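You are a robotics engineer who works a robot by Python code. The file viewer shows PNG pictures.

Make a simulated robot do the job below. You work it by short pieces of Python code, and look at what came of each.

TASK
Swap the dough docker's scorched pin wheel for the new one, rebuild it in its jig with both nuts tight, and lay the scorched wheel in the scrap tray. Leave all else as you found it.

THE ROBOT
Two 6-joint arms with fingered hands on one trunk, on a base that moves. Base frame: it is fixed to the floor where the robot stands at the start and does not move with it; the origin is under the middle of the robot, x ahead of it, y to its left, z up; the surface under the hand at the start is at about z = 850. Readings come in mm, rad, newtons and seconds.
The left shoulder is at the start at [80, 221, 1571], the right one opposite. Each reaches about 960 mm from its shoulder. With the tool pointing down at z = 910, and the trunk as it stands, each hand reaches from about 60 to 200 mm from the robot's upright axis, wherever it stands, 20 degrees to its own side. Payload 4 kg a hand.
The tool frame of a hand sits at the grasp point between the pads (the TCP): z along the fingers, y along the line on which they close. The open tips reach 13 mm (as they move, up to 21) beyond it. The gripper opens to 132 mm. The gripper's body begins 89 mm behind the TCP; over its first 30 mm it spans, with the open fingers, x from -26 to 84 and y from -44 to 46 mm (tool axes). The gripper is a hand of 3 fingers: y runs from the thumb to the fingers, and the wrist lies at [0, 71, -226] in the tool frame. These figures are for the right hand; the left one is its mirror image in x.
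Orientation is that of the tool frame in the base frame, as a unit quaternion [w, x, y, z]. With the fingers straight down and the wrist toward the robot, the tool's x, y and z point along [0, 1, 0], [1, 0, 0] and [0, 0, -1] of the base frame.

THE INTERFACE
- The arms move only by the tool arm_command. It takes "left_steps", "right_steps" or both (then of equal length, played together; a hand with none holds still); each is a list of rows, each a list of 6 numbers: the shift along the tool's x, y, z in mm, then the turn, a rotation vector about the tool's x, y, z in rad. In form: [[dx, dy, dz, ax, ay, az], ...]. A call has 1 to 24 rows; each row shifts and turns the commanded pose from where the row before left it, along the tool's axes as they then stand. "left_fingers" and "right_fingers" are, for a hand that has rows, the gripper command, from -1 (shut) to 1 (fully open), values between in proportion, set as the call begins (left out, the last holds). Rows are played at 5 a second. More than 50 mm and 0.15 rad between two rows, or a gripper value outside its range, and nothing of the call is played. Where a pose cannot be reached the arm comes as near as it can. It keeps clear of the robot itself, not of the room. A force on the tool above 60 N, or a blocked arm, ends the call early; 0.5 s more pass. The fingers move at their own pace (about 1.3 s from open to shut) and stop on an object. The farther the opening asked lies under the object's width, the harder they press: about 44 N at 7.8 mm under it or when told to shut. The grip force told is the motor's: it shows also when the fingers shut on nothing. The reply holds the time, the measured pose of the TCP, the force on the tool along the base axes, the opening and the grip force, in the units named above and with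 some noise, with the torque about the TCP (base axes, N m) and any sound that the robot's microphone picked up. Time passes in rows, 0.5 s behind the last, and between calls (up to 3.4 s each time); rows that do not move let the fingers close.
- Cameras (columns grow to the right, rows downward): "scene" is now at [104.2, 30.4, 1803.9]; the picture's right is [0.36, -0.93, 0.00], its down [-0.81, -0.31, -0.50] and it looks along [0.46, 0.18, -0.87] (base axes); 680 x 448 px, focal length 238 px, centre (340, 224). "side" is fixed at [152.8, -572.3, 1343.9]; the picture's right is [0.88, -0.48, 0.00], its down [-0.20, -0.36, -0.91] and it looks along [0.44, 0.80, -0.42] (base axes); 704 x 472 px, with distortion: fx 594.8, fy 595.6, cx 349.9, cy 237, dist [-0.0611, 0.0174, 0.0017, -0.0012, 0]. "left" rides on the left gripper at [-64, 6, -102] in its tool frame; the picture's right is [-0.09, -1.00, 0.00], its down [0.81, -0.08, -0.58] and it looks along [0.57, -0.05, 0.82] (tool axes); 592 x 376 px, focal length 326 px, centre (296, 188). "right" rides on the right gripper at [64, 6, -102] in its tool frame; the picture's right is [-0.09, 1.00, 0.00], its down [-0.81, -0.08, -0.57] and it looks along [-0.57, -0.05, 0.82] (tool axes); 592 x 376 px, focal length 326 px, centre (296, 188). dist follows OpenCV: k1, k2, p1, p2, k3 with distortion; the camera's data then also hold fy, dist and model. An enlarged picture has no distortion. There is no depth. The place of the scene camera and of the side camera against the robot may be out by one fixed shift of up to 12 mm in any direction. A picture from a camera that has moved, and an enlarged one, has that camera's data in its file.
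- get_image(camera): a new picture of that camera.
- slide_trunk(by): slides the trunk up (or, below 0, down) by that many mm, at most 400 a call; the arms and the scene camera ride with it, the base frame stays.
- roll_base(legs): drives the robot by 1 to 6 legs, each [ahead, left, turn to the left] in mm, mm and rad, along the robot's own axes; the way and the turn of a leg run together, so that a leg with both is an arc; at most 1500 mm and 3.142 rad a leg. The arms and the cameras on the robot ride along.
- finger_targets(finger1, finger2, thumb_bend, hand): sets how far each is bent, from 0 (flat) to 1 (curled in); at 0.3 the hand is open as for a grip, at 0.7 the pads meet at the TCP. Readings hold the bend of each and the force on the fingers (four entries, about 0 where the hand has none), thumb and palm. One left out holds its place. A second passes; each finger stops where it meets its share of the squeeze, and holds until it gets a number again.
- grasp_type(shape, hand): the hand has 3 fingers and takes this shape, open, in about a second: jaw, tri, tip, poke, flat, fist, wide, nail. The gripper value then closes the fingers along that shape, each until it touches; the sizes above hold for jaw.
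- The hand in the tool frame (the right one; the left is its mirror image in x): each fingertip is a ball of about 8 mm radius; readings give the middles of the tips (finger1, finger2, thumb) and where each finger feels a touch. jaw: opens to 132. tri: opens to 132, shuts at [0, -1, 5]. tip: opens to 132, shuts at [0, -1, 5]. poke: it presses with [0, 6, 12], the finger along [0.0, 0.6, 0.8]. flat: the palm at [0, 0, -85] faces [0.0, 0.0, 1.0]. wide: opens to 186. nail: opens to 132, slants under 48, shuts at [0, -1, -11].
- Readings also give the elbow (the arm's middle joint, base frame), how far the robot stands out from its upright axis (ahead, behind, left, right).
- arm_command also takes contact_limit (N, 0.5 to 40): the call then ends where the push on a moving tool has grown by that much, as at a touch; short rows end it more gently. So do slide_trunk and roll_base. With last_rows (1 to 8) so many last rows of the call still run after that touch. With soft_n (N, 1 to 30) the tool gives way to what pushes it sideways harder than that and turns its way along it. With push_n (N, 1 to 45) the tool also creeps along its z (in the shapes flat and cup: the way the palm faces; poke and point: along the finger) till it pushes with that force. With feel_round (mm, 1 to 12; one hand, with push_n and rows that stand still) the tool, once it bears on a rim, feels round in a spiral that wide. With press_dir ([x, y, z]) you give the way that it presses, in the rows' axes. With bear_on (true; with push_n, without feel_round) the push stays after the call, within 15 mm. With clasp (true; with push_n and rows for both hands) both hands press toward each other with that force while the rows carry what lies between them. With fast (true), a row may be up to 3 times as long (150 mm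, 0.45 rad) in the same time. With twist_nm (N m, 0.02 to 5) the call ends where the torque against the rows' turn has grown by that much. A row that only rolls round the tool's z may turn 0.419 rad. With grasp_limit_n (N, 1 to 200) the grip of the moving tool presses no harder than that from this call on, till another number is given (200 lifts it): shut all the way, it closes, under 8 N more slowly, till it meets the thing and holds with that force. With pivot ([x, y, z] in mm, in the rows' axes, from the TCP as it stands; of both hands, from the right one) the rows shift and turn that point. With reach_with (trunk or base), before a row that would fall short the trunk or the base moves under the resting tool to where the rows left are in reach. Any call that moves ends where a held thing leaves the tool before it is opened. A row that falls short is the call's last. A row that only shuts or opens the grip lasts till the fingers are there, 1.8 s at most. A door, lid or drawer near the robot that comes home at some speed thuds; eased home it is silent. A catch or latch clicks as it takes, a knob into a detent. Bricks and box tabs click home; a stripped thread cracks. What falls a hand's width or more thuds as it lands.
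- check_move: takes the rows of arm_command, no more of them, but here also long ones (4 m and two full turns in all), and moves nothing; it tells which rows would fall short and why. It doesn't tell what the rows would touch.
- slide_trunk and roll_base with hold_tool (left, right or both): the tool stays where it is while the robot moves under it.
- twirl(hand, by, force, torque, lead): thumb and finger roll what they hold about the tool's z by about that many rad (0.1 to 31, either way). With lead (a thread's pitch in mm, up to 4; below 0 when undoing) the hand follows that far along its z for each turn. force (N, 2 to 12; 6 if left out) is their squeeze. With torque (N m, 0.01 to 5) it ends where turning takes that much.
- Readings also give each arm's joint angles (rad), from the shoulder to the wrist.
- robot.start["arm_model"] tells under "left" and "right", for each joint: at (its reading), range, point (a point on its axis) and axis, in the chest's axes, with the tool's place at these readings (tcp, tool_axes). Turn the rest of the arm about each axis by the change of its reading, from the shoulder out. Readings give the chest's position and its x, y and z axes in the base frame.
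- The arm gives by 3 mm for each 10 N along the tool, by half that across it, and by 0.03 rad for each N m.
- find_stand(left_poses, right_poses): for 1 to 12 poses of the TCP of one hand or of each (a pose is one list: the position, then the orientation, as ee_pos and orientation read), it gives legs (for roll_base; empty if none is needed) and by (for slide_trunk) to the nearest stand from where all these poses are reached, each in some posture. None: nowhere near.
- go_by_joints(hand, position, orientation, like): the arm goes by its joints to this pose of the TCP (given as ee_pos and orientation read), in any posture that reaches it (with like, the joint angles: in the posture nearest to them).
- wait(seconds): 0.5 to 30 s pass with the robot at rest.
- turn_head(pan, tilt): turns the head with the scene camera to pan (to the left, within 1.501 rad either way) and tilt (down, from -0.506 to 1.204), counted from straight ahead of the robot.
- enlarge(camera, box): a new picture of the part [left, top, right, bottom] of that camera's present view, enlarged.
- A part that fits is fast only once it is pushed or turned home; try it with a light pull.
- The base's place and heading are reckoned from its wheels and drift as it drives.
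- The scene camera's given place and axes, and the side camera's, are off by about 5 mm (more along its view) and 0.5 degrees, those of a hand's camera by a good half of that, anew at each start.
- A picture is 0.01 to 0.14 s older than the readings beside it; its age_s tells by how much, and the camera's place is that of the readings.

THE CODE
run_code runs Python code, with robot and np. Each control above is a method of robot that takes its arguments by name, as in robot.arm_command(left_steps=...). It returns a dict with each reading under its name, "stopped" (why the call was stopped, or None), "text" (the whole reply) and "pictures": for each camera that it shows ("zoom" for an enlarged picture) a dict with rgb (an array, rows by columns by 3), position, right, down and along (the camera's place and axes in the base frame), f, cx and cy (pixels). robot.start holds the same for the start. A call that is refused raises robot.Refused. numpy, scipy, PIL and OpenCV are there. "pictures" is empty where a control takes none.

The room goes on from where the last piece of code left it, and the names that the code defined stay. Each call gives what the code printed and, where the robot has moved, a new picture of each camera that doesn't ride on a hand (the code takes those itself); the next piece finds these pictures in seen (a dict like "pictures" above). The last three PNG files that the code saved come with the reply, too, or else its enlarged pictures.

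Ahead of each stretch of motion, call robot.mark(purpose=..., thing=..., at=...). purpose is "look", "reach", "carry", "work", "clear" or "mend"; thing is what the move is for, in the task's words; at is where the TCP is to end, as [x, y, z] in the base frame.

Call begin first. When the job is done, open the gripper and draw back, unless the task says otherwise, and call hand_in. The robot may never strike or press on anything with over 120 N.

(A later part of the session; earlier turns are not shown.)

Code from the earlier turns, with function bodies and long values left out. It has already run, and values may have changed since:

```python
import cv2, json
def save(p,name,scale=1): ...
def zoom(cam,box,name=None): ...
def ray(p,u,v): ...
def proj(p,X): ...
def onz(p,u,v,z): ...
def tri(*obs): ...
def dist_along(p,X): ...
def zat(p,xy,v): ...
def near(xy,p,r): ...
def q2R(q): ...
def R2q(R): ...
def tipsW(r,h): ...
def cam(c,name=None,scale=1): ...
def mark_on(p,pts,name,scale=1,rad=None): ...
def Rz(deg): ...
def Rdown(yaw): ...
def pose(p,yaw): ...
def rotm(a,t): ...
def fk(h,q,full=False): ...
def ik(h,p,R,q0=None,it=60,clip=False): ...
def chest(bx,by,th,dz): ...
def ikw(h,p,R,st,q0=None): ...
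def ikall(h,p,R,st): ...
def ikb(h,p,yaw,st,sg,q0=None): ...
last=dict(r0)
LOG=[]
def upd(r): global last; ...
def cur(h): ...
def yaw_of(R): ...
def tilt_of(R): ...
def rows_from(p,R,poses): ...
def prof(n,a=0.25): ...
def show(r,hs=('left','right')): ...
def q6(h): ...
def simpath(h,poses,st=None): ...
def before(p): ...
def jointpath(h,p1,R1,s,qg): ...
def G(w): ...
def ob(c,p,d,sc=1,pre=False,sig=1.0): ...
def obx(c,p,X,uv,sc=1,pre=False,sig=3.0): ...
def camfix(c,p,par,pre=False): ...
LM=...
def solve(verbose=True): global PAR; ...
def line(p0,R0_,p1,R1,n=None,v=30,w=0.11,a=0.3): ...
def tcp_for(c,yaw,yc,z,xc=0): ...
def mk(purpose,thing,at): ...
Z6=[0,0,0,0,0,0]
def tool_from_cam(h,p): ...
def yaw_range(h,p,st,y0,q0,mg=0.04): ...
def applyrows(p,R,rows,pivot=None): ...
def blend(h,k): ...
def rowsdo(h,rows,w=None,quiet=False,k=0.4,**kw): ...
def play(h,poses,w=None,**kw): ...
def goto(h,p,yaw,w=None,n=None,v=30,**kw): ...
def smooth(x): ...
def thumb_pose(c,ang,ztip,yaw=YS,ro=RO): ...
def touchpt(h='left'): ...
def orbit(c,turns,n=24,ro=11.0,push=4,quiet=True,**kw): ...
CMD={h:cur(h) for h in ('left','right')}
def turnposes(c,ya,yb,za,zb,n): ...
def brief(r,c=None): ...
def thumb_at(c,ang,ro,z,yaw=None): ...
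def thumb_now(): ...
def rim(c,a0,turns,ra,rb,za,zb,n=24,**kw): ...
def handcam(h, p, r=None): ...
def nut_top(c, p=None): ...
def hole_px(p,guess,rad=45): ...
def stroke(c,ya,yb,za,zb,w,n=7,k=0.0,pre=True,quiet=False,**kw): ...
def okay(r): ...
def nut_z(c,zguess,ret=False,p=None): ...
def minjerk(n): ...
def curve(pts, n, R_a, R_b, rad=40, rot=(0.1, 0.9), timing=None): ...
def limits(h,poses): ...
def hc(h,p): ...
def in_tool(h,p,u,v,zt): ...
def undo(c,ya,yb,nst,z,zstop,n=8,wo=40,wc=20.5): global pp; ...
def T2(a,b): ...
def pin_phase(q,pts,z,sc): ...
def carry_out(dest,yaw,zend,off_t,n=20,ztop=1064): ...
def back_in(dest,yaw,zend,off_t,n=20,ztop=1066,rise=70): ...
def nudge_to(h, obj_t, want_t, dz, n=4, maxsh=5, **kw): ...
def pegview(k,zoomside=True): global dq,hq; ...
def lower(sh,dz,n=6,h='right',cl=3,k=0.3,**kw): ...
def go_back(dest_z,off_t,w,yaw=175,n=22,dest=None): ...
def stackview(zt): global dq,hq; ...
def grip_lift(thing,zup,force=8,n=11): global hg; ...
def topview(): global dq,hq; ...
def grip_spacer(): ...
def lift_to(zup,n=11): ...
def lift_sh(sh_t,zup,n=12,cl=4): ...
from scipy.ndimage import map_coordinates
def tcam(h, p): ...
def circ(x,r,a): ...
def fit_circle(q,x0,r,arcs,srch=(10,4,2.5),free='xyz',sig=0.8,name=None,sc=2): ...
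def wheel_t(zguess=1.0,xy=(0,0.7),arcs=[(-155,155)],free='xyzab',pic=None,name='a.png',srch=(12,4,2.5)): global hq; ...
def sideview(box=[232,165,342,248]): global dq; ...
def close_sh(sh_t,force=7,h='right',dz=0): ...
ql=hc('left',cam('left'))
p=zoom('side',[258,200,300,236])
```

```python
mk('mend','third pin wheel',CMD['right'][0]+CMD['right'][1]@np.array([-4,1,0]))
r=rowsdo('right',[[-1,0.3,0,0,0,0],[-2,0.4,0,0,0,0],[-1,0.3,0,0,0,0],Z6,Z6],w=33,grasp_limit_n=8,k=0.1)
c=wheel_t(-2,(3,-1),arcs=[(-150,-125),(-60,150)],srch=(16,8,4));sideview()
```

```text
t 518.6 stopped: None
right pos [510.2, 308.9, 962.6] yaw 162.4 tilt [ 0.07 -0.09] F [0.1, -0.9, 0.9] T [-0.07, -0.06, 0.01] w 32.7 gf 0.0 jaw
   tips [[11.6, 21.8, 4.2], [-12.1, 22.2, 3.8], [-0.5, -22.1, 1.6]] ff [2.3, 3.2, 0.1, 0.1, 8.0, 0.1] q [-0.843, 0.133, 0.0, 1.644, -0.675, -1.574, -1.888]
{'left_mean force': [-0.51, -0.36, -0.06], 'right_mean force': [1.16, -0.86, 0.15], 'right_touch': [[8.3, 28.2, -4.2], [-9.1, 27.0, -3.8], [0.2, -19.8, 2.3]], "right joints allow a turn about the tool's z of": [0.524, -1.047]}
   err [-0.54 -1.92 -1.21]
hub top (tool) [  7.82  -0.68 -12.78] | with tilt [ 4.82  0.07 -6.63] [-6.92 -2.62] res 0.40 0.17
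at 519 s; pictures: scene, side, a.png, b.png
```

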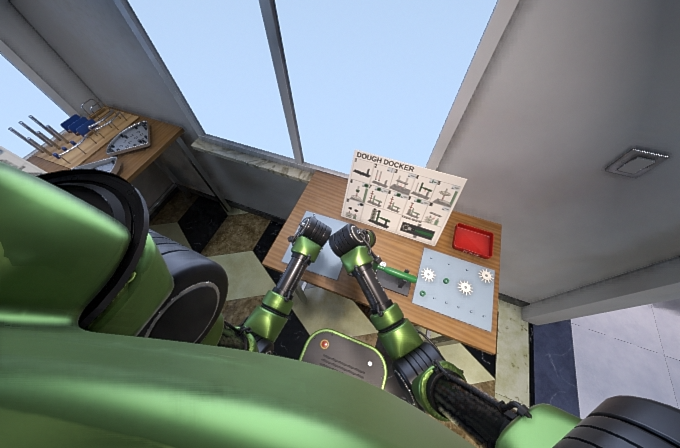

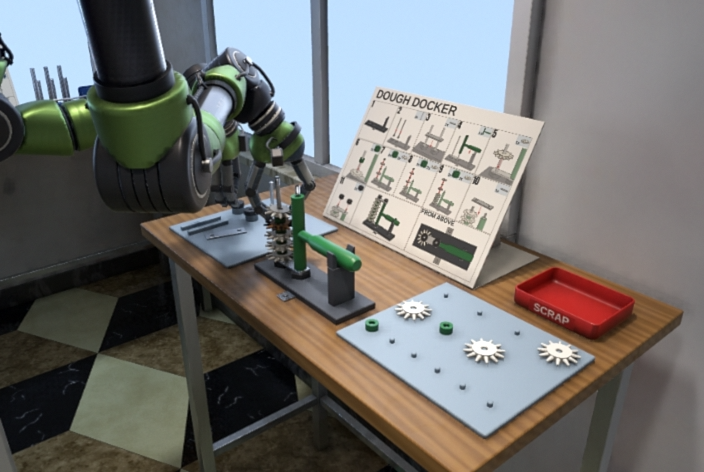

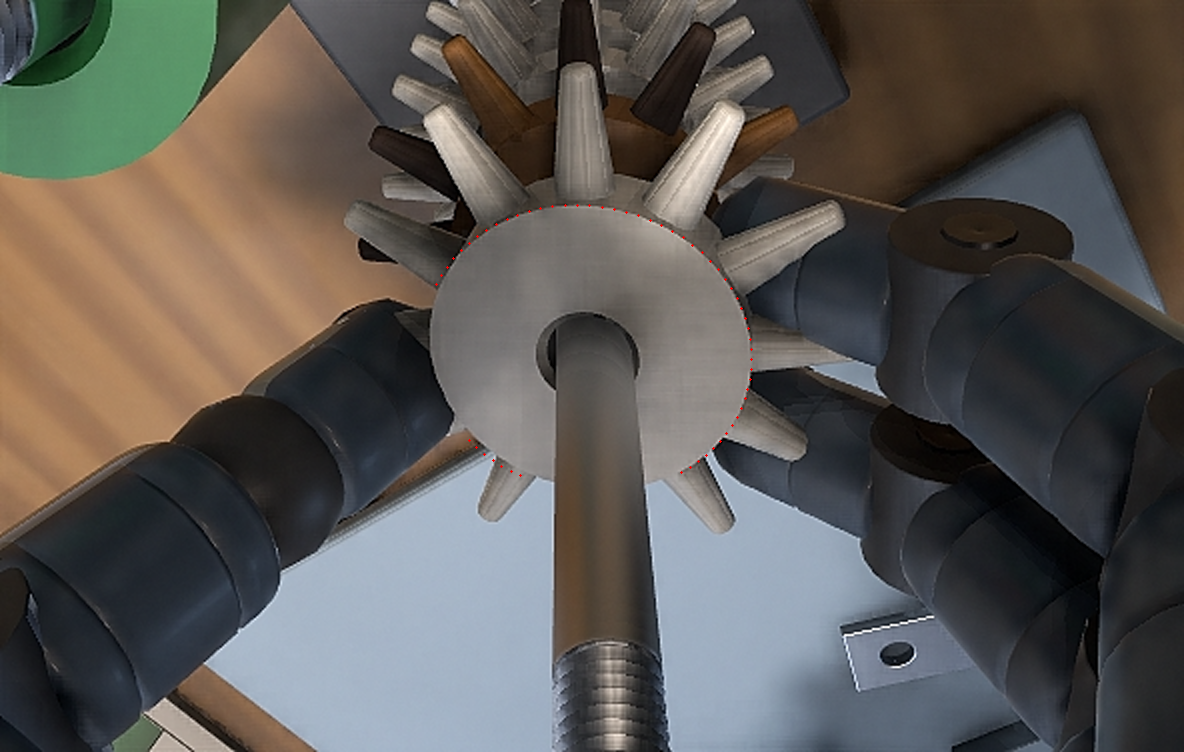

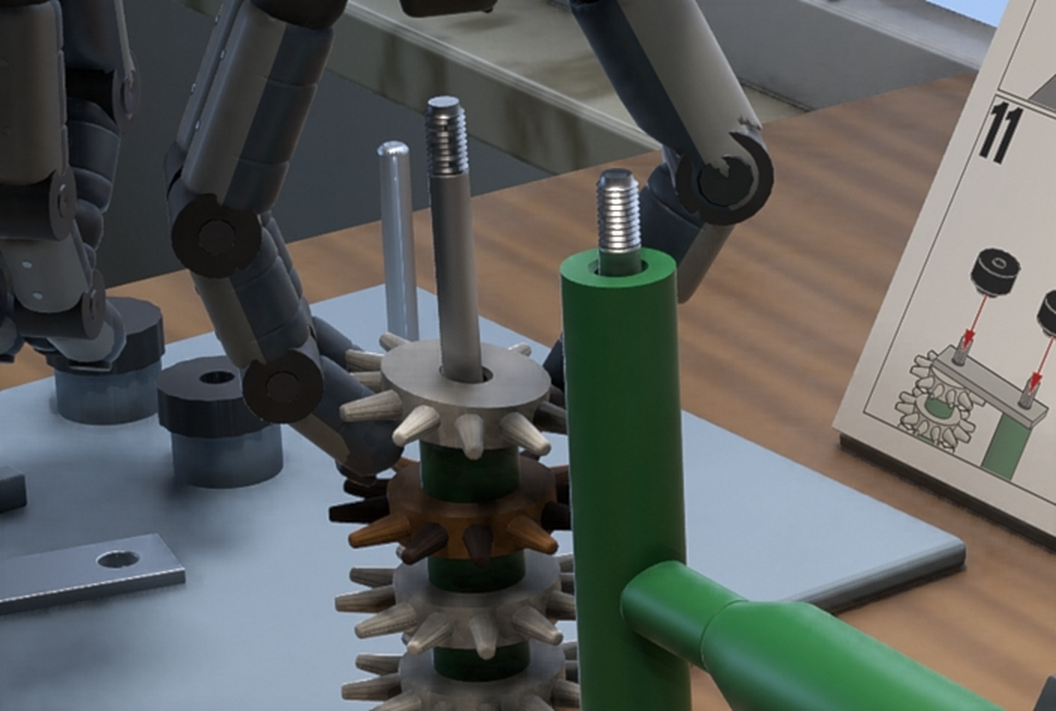

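```python
r=rowsdo('right',[Z6]*3,w=42,k=0.1)
c=wheel_t(-3,(3,-1),arcs=[(-150,-125),(-60,150)],srch=(16,8,4));sideview()
```

```text
t 519.8 stopped: None
right pos [509.7, 309.2, 962.6] yaw 162.5 tilt [-0.07  0.09] F [0.3, -0.2, 0.7] T [-0.02, 0.01, 0.06] w 41.6 gf 0.0 jaw
   tips [[12.1, 27.1, 3.8], [-11.3, 25.9, 3.8], [-0.3, -26.2, 2.0]] ff [0.0, 0.1, 0.0, 0.1, 5.3, 0.0] q [-0.841, 0.133, 0.0, 1.644, -0.672, -1.574, -1.888]
{'left_mean force': [0.04, 0.0, -0.09], 'right_mean force': [0.32, -0.28, -0.23], 'right_touch': [None, None, [-0.3, -23.7, 1.5]], "right joints allow a turn about the tool's z of": [0.524, -1.047]}
   err [-0.99 -1.42 -1.09]
hub top (tool) [  7.56  -3.65 -11.92] | with tilt [ 5.53 -3.41 -8.65] [-1.49 -5.04] res 0.43 0.18
at 520 s; pictures: scene, side, a.png, b.png
```

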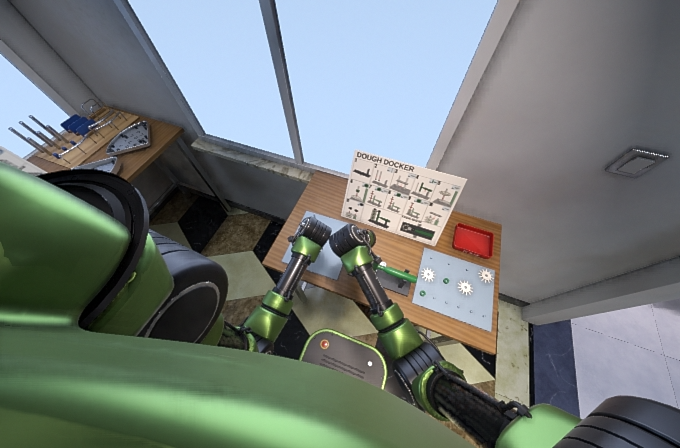

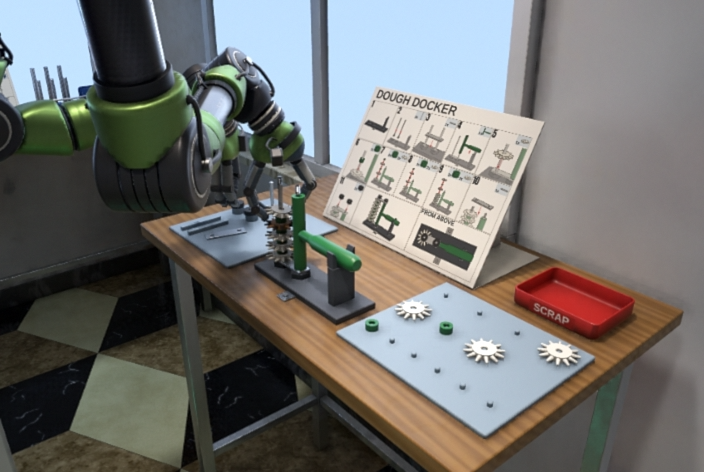

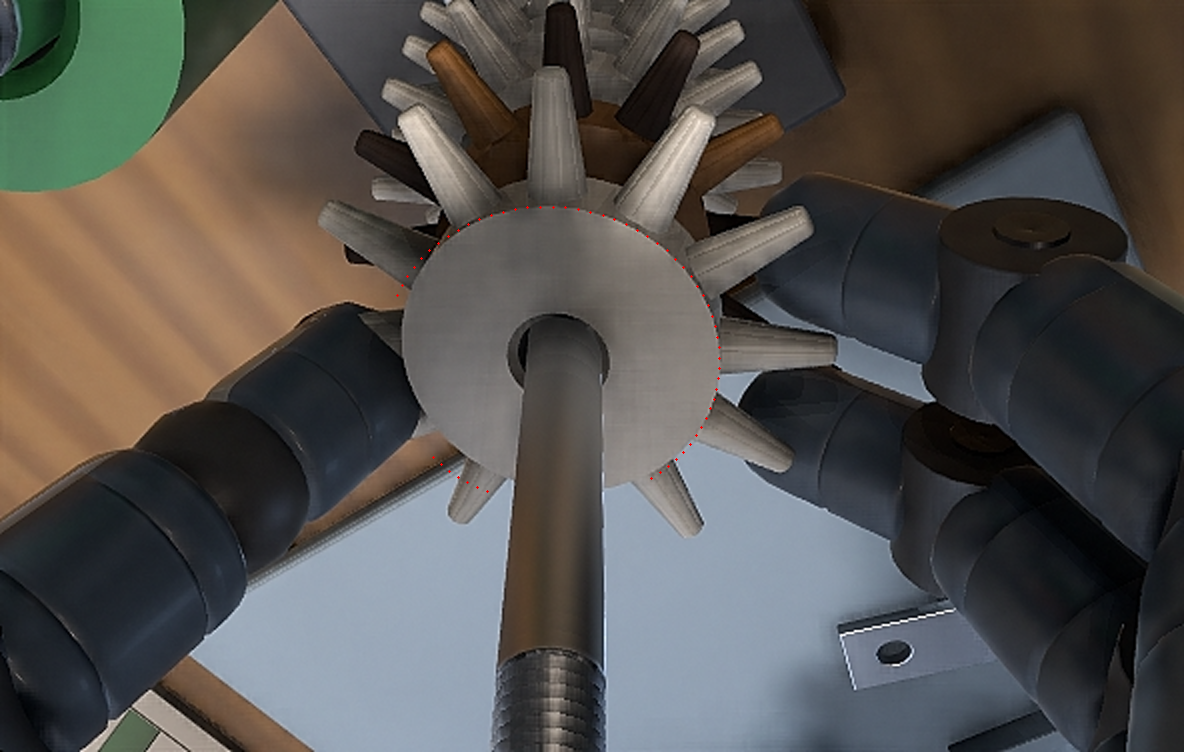

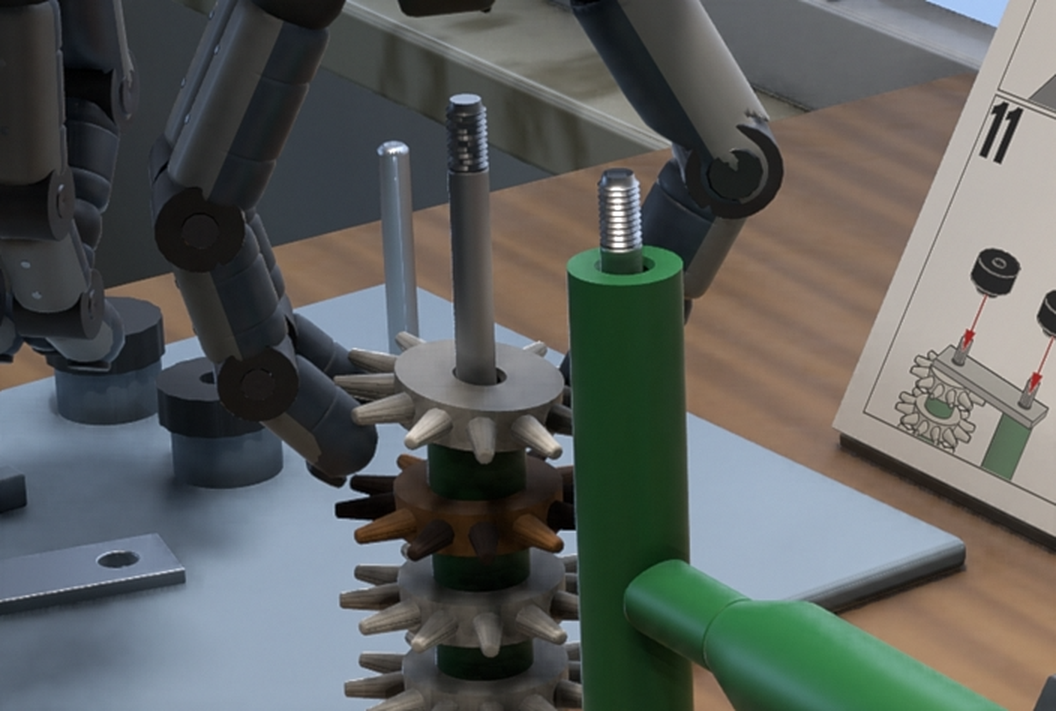

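```python
r=rowsdo('right',[Z6]*3,w=48,k=0.1)
c=wheel_t(-4,(4,-5),arcs=[(-60,150)],srch=(16,8,4));sideview([232,165,342,290])
```

```text
t 520.8 stopped: None
right pos [509.9, 309.2, 962.6] yaw 162.5 tilt [-0.07  0.09] F [-0.2, 0.2, 0.7] T [-0.01, 0.01, 0.01] w 48.3 gf 0.1 jaw
   tips [[11.4, 32.1, 4.9], [-11.8, 31.7, 4.9], [0.0, -34.2, 3.5]] ff [0.1, 0.0, 0.1, 0.0, 0.0, 0.0] q [-0.841, 0.133, 0.0, 1.644, -0.672, -1.574, -1.888]
{'left_mean force': [0.0, -0.06, -0.1], 'right_mean force': [0.13, 0.17, -0.01], "right joints allow a turn about the tool's z of": [0.524, -1.047]}
   err [-0.69 -1.28 -0.98]
hub top (tool) [ 5.7  -1.36 -5.21] | with tilt [ 4.36 -1.01 -2.02] [-4.84 -0.36] res 0.25 0.07
at 521 s; pictures: scene, side, a.png, b.png
```

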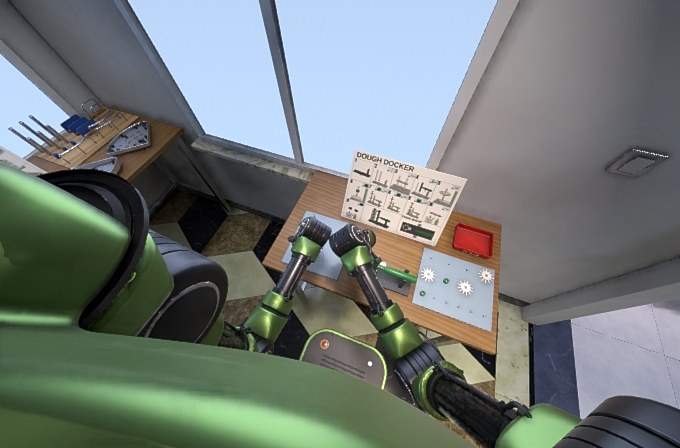

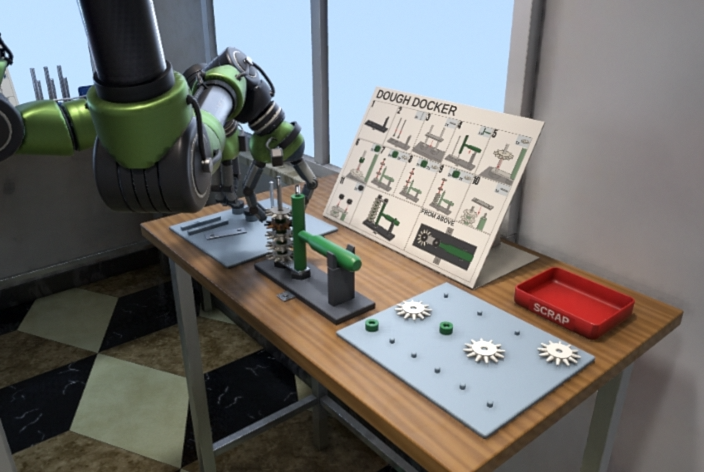

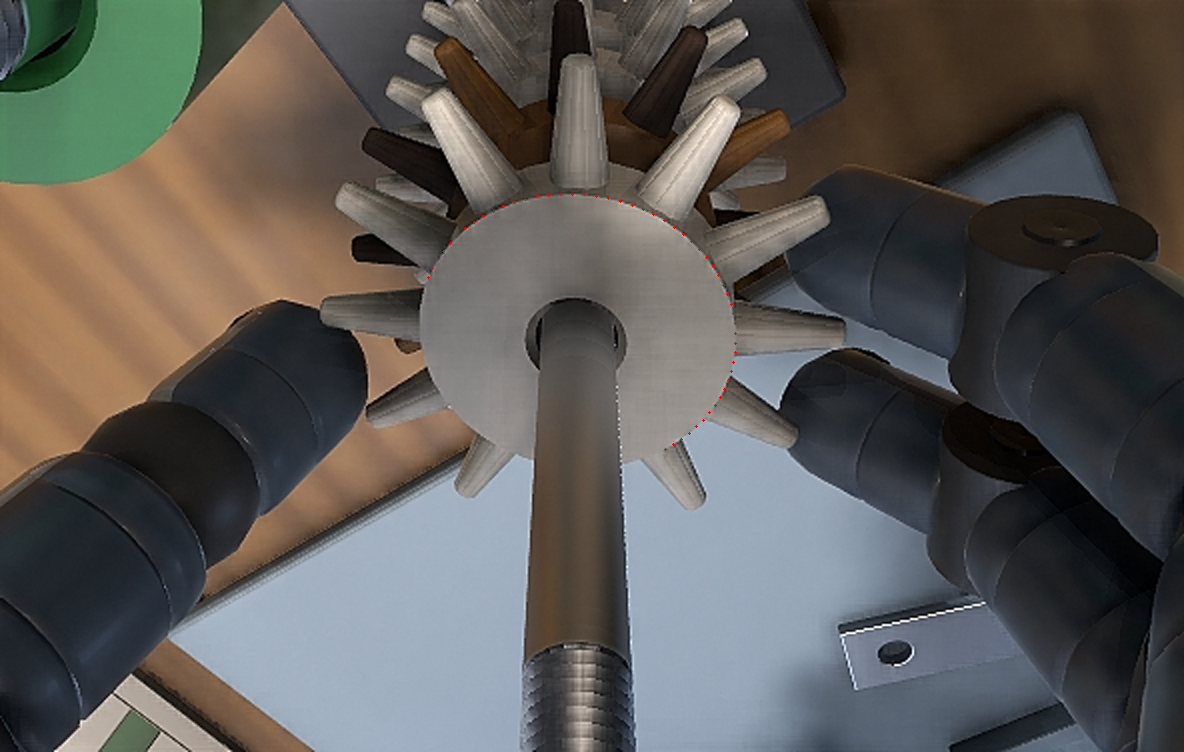

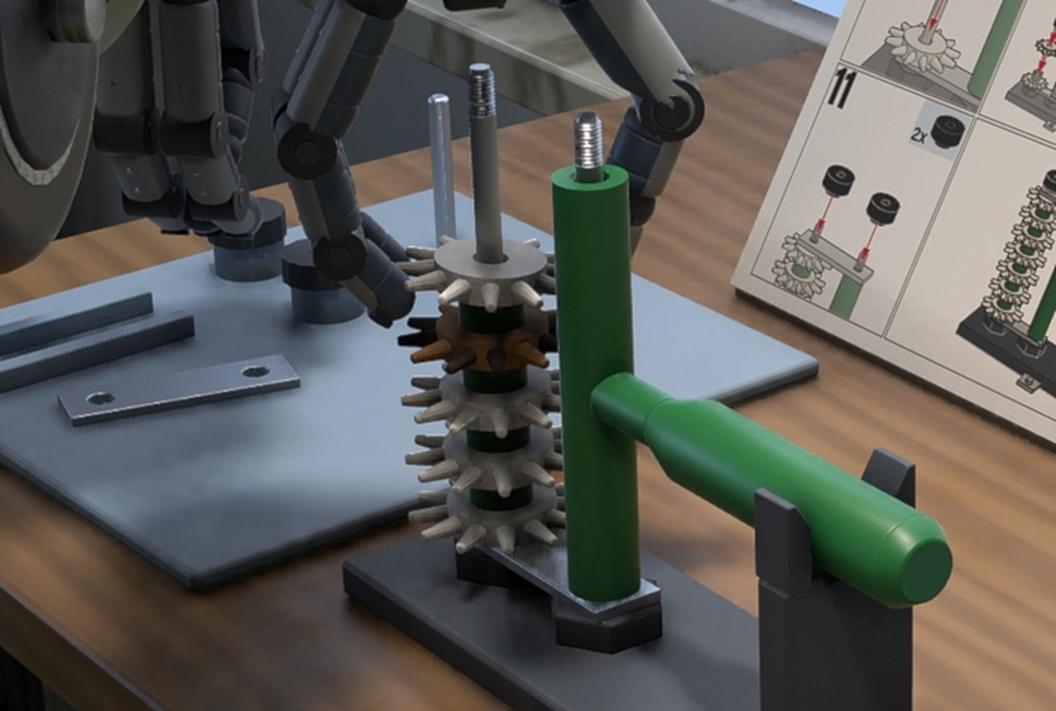

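```python
CMD['right']=(np.array([510.0,309.5,962.9]),CMD['right'][1])
r=rowsdo('right',[Z6,[1,0,0,0,0,0],[2,0.2,-0.5,0,0,0],[1.3,0.1,-0.6,0,0,0],Z6],w=70,k=0.2)
c=wheel_t(0.5,(0,-1.3));sideview()
```

```text
t 525.0 stopped: None
right pos [507.9, 308.4, 965.1] yaw 162.5 tilt [-0.07  0.09] F [0.4, -0.6, 0.2] T [0.01, 0.03, -0.01] w 69.3 gf 0.1 jaw
   tips [[13.0, 42.7, 5.3], [-12.4, 43.6, 4.8], [-0.1, -43.7, 4.1]] ff [0.0, 0.0, 0.0, 0.1, 0.1, 0.1] q [-0.841, 0.124, 0.0, 1.662, -0.672, -1.58, -1.894]
{"right joints allow a turn about the tool's z of": [0.698, -1.047]}
   err [-0.53  2.91  1.11]
hub top (tool) [ 0.76 -1.42  1.12] | with tilt [ 0.73 -1.42  1.15] [-0.01 -0.12] res 0.09 0.09
at 526 s; pictures: scene, side, a.png, b.png
```

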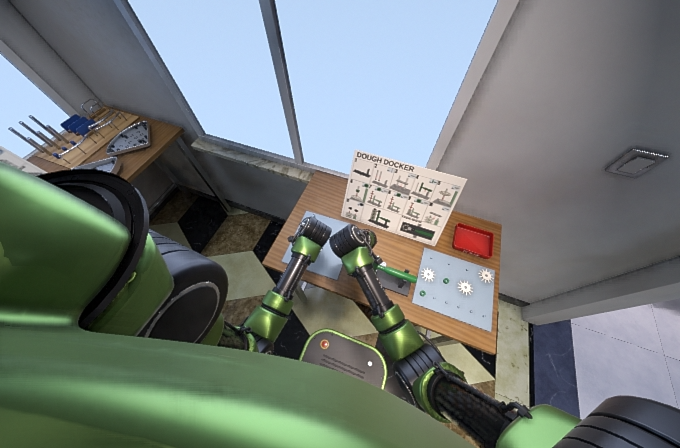

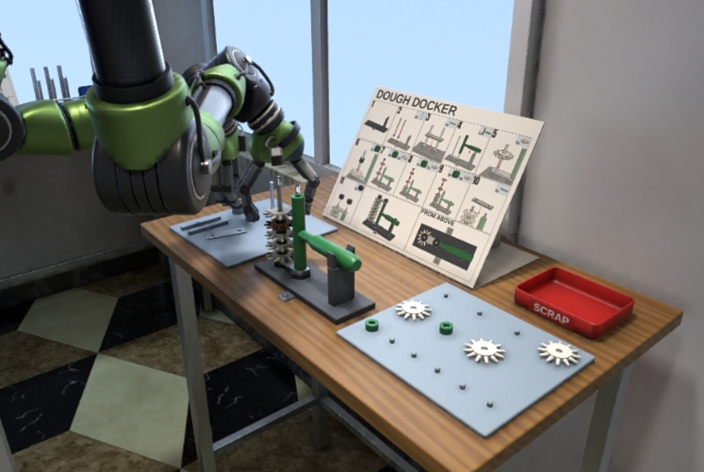

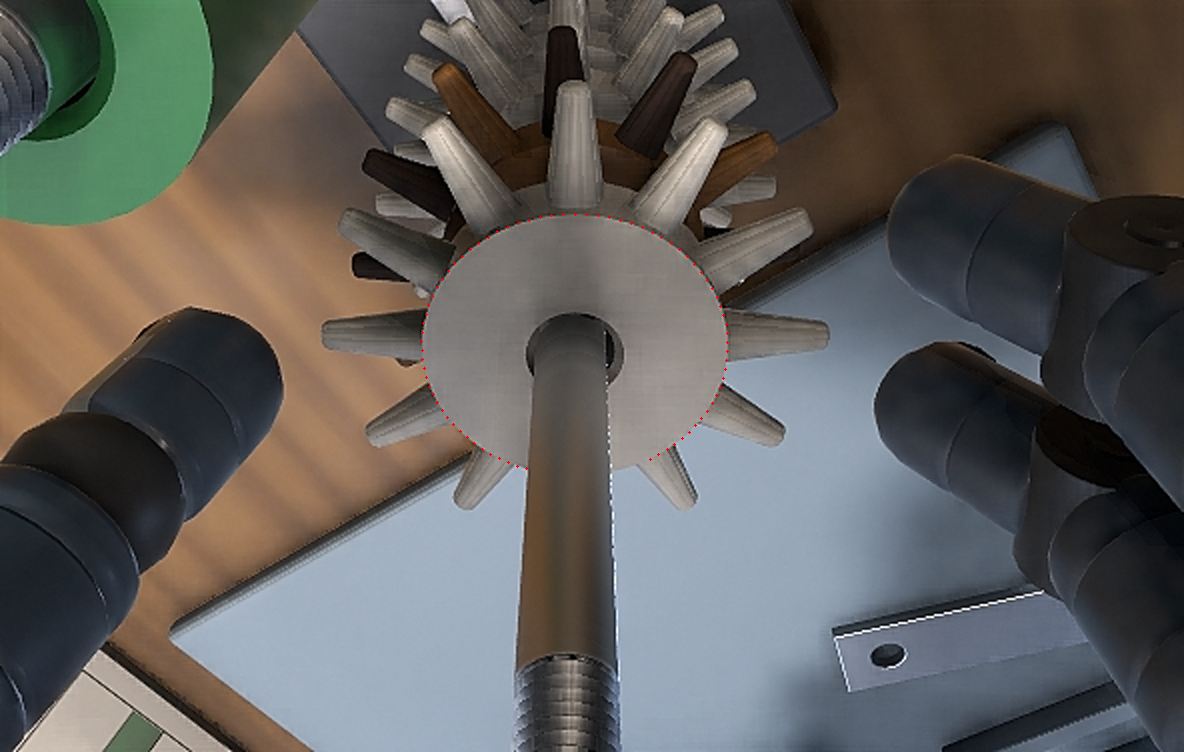

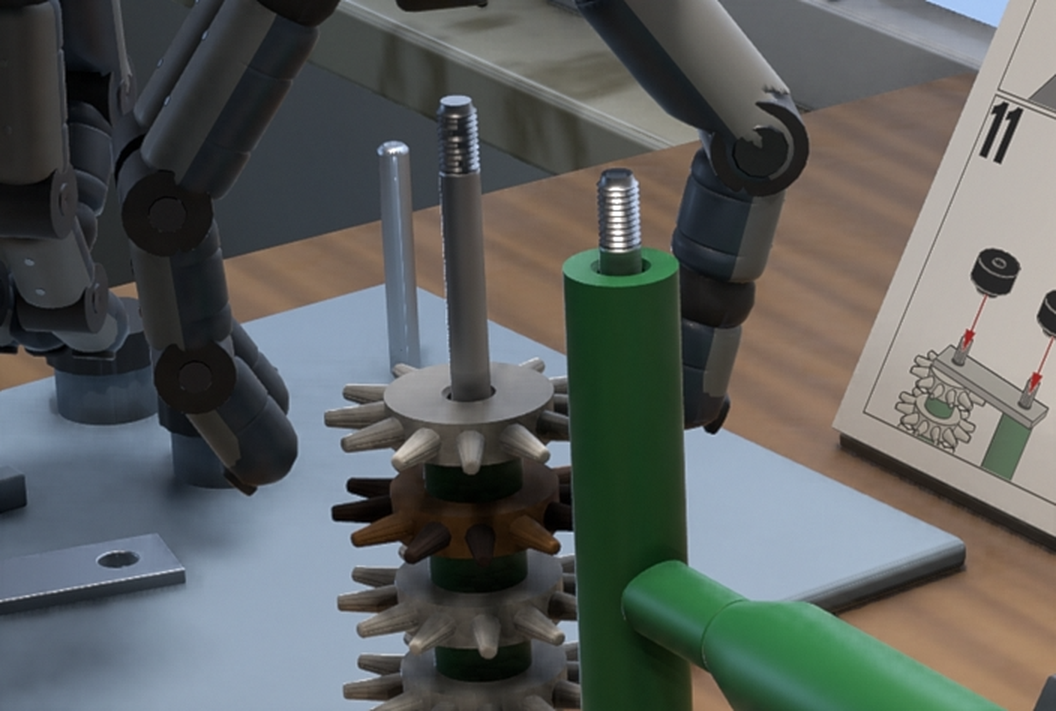

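```python
def phase_t(c,pic=None,r=(22,27.5),skip=[]):
    # pin angle in the tool frame, from a bright 12-fold pattern round the hub (0 = a pin on the closing line)
    q=tcam('right',hq if pic is None else pic);g=cv2.GaussianBlur(q['rgb'].astype(np.float32),(0,0),0.7)
    a=np.radians(np.arange(0,360,0.5));best=[]
    def samp(rr,an):
        P=proj(q,np.c_[c[0]+rr*np.cos(an),c[1]+rr*np.sin(an),np.full(len(an),c[2]+4)])
        return np.stack([map_coordinates(g[...,k],[P[:,1]-.5,P[:,0]-.5],order=1,mode='nearest') for k in range(3)],-1)
    ph=np.arange(-15,15,0.25);sc=[]
    base=np.radians([x for x in range(0,360,30) if x not in skip and x!=180])
    for p in ph:
        s=0
        for rr in np.arange(r[0],r[1],1.0):
            hw=(3.0-(rr-17.5)*0.105)/rr
            for sg in (-1,1):
                an=base+np.radians(p)+sg*hw
                s+=np.minimum(np.linalg.norm(np.log(samp(rr,an-sg*0.35/rr)+12)-np.log(samp(rr,an+sg*0.35/rr)+12),axis=1),0.5).sum()
        sc.append(s)
    sc=np.array(sc);k=sc.argmax();return ph[k],round(sc[k]/np.median(sc),2)
print(phase_t(c))
tipspx=[(322,335),(339,218),(431,121),(573,81),(716,122),(810,218),(829,335),(783,436),(688,507),(461,507),(368,436)]
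cc,rr,ph=pin_phase(hc('right',hq),tipspx,cur('right')[0][2]-c[2]-4,2);print(cc,rr,ph,yaw_of(cur('right')[1]))
```

```text
(np.float64(5.5), np.float32(2.12))
[508.98 307.16] 29.813732569038088 7.6532530691837115 162.50156635956688
at 526 s; pictures: none, as the robot has not moved
```

```python
def align_poses(obj_t,want_t,dyaw,dz,n,h='right',fr=1.0):
    # turn by dyaw and shift so that the thing seen at obj_t (tool) comes to want_t; go down by dz
    p0,R_=CMD[h];O=p0+R_@np.r_[obj_t[:2],0];R1=Rz(dyaw)@R_;pe=O-R1@np.r_[want_t[:2],0];pe[2]=p0[2]
    print('shift',pe-p0,'turn',dyaw,'dz',dz);assert np.linalg.norm(pe-p0)<6 and abs(dyaw)<20
    return [(p0+(pe-p0)*min(1,x/fr)+[0,0,dz*x],Rz(dyaw*min(1,x/fr))@R_) for x in prof(n,0.35)]
r=play('right',align_poses((0.7,-1.8),(0,-1.4),9.8,-0.5,3),w=64,k=0.1)
r=rowsdo('right',[Z6]*3,w=0,grasp_limit_n=8,k=0.1)
c=wheel_t(0.5,(0,-1.3));sideview();print(phase_t(c))
```

```text
shift [ 0.12 -1.02  0.  ] turn 9.8 dz -0.5
t 528.7 stopped: None
right pos [507.7, 306.2, 964.7] yaw 172.3 tilt [0.25 0.06] F [0.8, 0.4, 0.3] T [0.01, 0.0, 0.0] w 64.2 gf 0.1 jaw
   tips [[11.5, 40.3, 5.1], [-11.8, 38.9, 5.3], [0.6, -41.7, 4.0]] ff [0.0, 0.1, 0.0, 0.1, 0.0, 0.1] q [-0.833, 0.089, 0.0, 1.702, -0.632, -1.477, -2.035]
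{"right joints allow a turn about the tool's z of": [0.873, -0.873]}
   err [-0.74  1.15  0.99]
t 530.2 stopped: None
right pos [507.7, 306.3, 964.6] yaw 172.3 tilt [0.25 0.06] F [0.4, 0.0, -0.2] T [0.03, -0.04, 0.0] w 46.3 gf 8.1 jaw
   tips [[12.5, 31.9, 4.7], [-12.2, 30.6, 4.2], [-0.2, -31.6, 3.9]] ff [4.0, 3.1, 0.1, 0.0, 8.5, 0.0] q [-0.833, 0.089, 0.0, 1.702, -0.632, -1.475, -2.035]
{'left_mean force': [-0.01, -0.09, 0.35], 'right_mean force': [-0.24, 0.07, 0.28], 'right_touch': [[9.7, 26.1, 5.2], [-7.1, 27.1, 4.7], [-0.2, -29.0, 3.5]], "right joints allow a turn about the tool's z of": [0.873, -0.873]}
   err [-0.67  1.14  0.79]
hub top (tool) [-1.32 -2.53  0.05] | with tilt [-1.18 -2.53 -0.1 ] [0.65 0.66] res 0.18 0.09
(np.float64(13.5), np.float32(2.17))
at 531 s; pictures: scene, side, a.png, b.png
```

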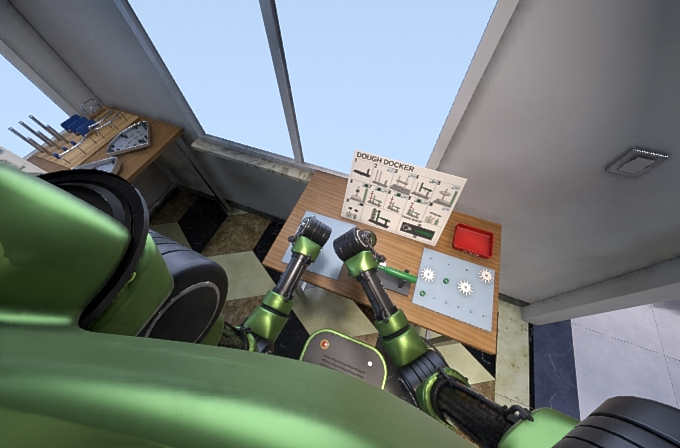

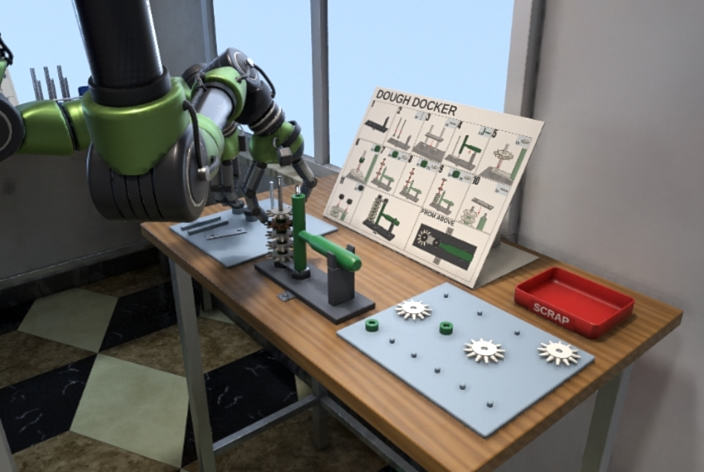

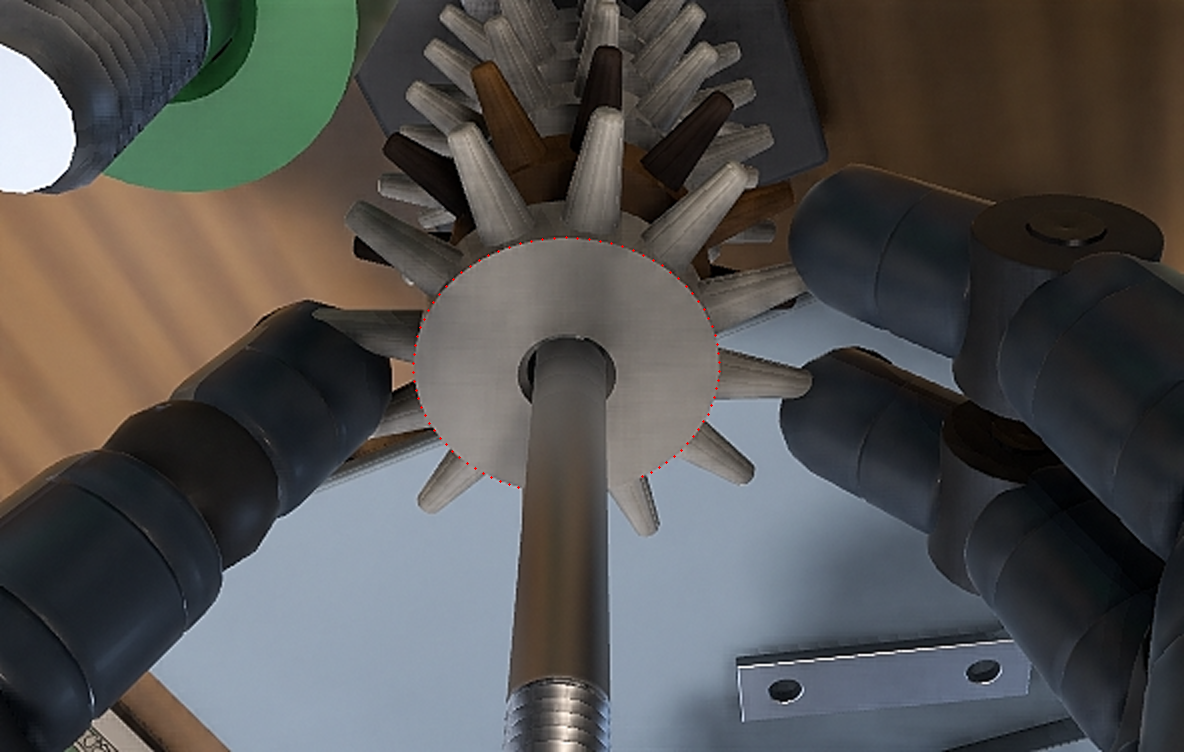

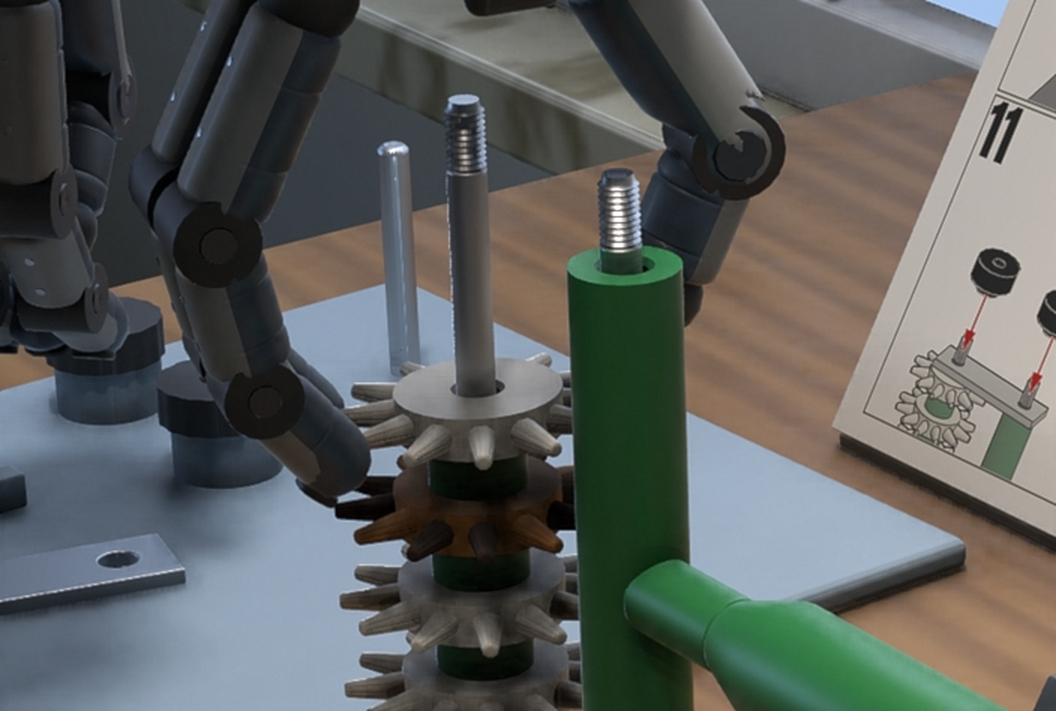

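```python
mk('carry','third pin wheel',tcp_for(LM['w5'],157,-2.5,872.5))
r=lift_sh((1.1,1.3),1046,n=13)
c=wheel_t(0,(-1.2,-2.5),arcs=[(-180,180)]);sideview([235,140,345,248])
```

```text
t 535.2 stopped: None
right pos [507.3, 303.7, 1046.2] yaw 172.3 tilt [0.25 0.06] F [0.1, 0.3, -0.4] T [0.0, -0.04, 0.01] w 46.3 gf 8.1 jaw
   tips [[12.5, 31.9, 4.7], [-12.2, 30.6, 4.2], [-0.2, -31.6, 3.9]] ff [4.0, 3.0, 0.1, 0.0, 9.3, 0.0] q [-0.834, 0.133, 0.0, 1.89, -0.632, -1.665, -2.171]
{'right_touch': [[10.3, 25.8, 4.7], [-7.9, 25.6, 5.6], [0.2, -28.7, 4.2]], "right joints allow a turn about the tool's z of": [0.524, -0.873]}
   err [ 0.44 -0.66  0.2 ]
hub top (tool) [-1.23 -2.75  0.01] | with tilt [-1.14 -2.75 -0.07] [0.78 0.46] res 0.14 0.07
at 536 s; pictures: scene, side, a.png, b.png
```

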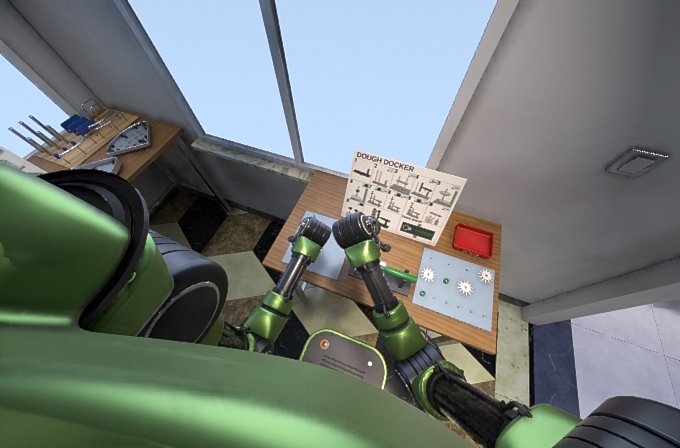

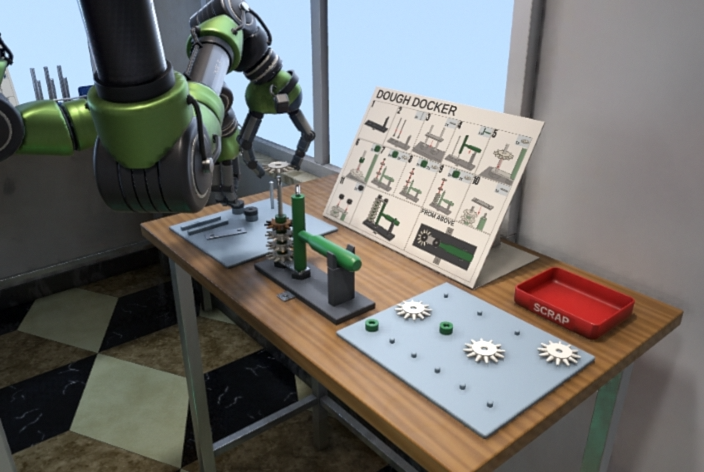

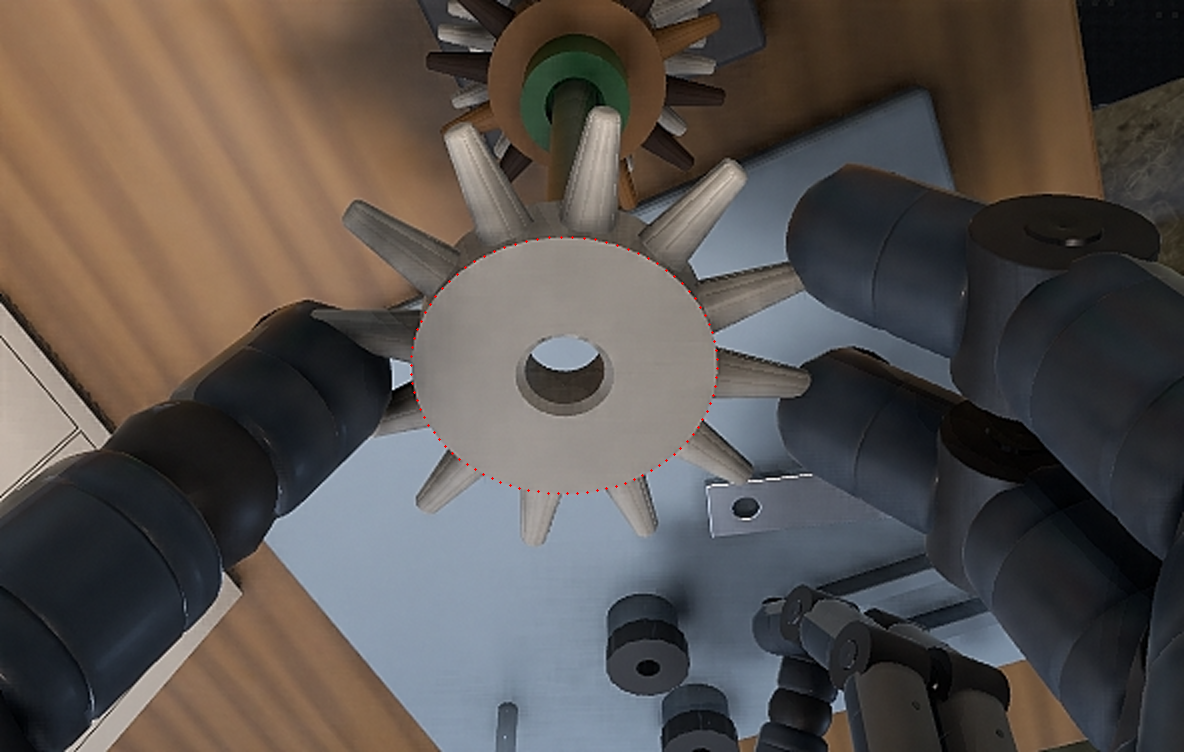

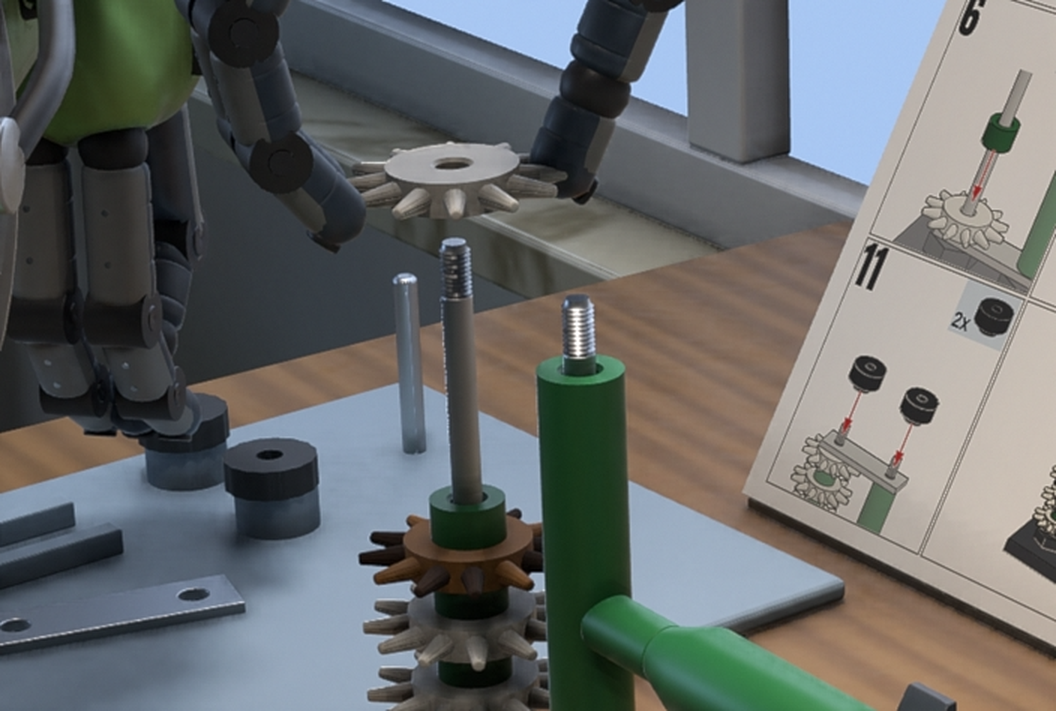

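```python
offW=np.array([-1.2,-2.75])
for yw in (140,145,150,155,160):
    print(yw,limits('right',carry_out(LM['w5'],yw,886,offW,n=21)))
poses=carry_out(LM['w5'],150,886,offW,n=21);poses+=[poses[-1]]
lim=limits('right',poses);assert lim[0]<50 and lim[2]>0.08 and lim[3]<0.01
r=play('right',poses,k=0.3)
c=wheel_t(0,offW,arcs=[(-180,180)],name=None)
pegview('w5')
```

```text
140 (np.float64(36.3), np.float64(0.065), np.float64(0.32), np.float64(0.0))
145 (np.float64(36.3), np.float64(0.055), np.float64(0.32), np.float64(0.0))
150 (np.float64(36.3), np.float64(0.045), np.float64(0.32), np.float64(0.0))
155 (np.float64(36.3), np.float64(0.035), np.float64(0.32), np.float64(0.0))
160 (np.float64(36.4), np.float64(0.025), np.float64(0.32), np.float64(0.0))
t 542.9 stopped: None
right pos [704.6, 6.0, 886.6] yaw 150.0 tilt [-0.24 -0.27] F [0.6, 0.0, 0.3] T [0.0, 0.02, 0.02] w 45.7 gf 7.8 jaw
   tips [[12.5, 31.9, 4.7], [-12.2, 30.6, 4.2], [-0.2, -31.6, 3.9]] ff [3.8, 2.9, 0.0, 0.0, 10.4, 0.0] q [-0.002, 0.143, 0.0, 1.408, -0.506, -1.044, -2.295]
{'right_touch': [[11.2, 26.2, 5.5], [-7.6, 26.8, 5.1], [1.3, -28.3, 4.3]], "right joints allow a turn about the tool's z of": [2.094, -0.524]}
   err [-0.53  0.24  0.6 ]
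hub top (tool) [-1.3  -3.08  0.11] | with tilt [-1.17 -3.05 -0.11] [0.74 0.39] res 0.16 0.08
at 544 s; pictures: scene, side, a.png, b.png
```

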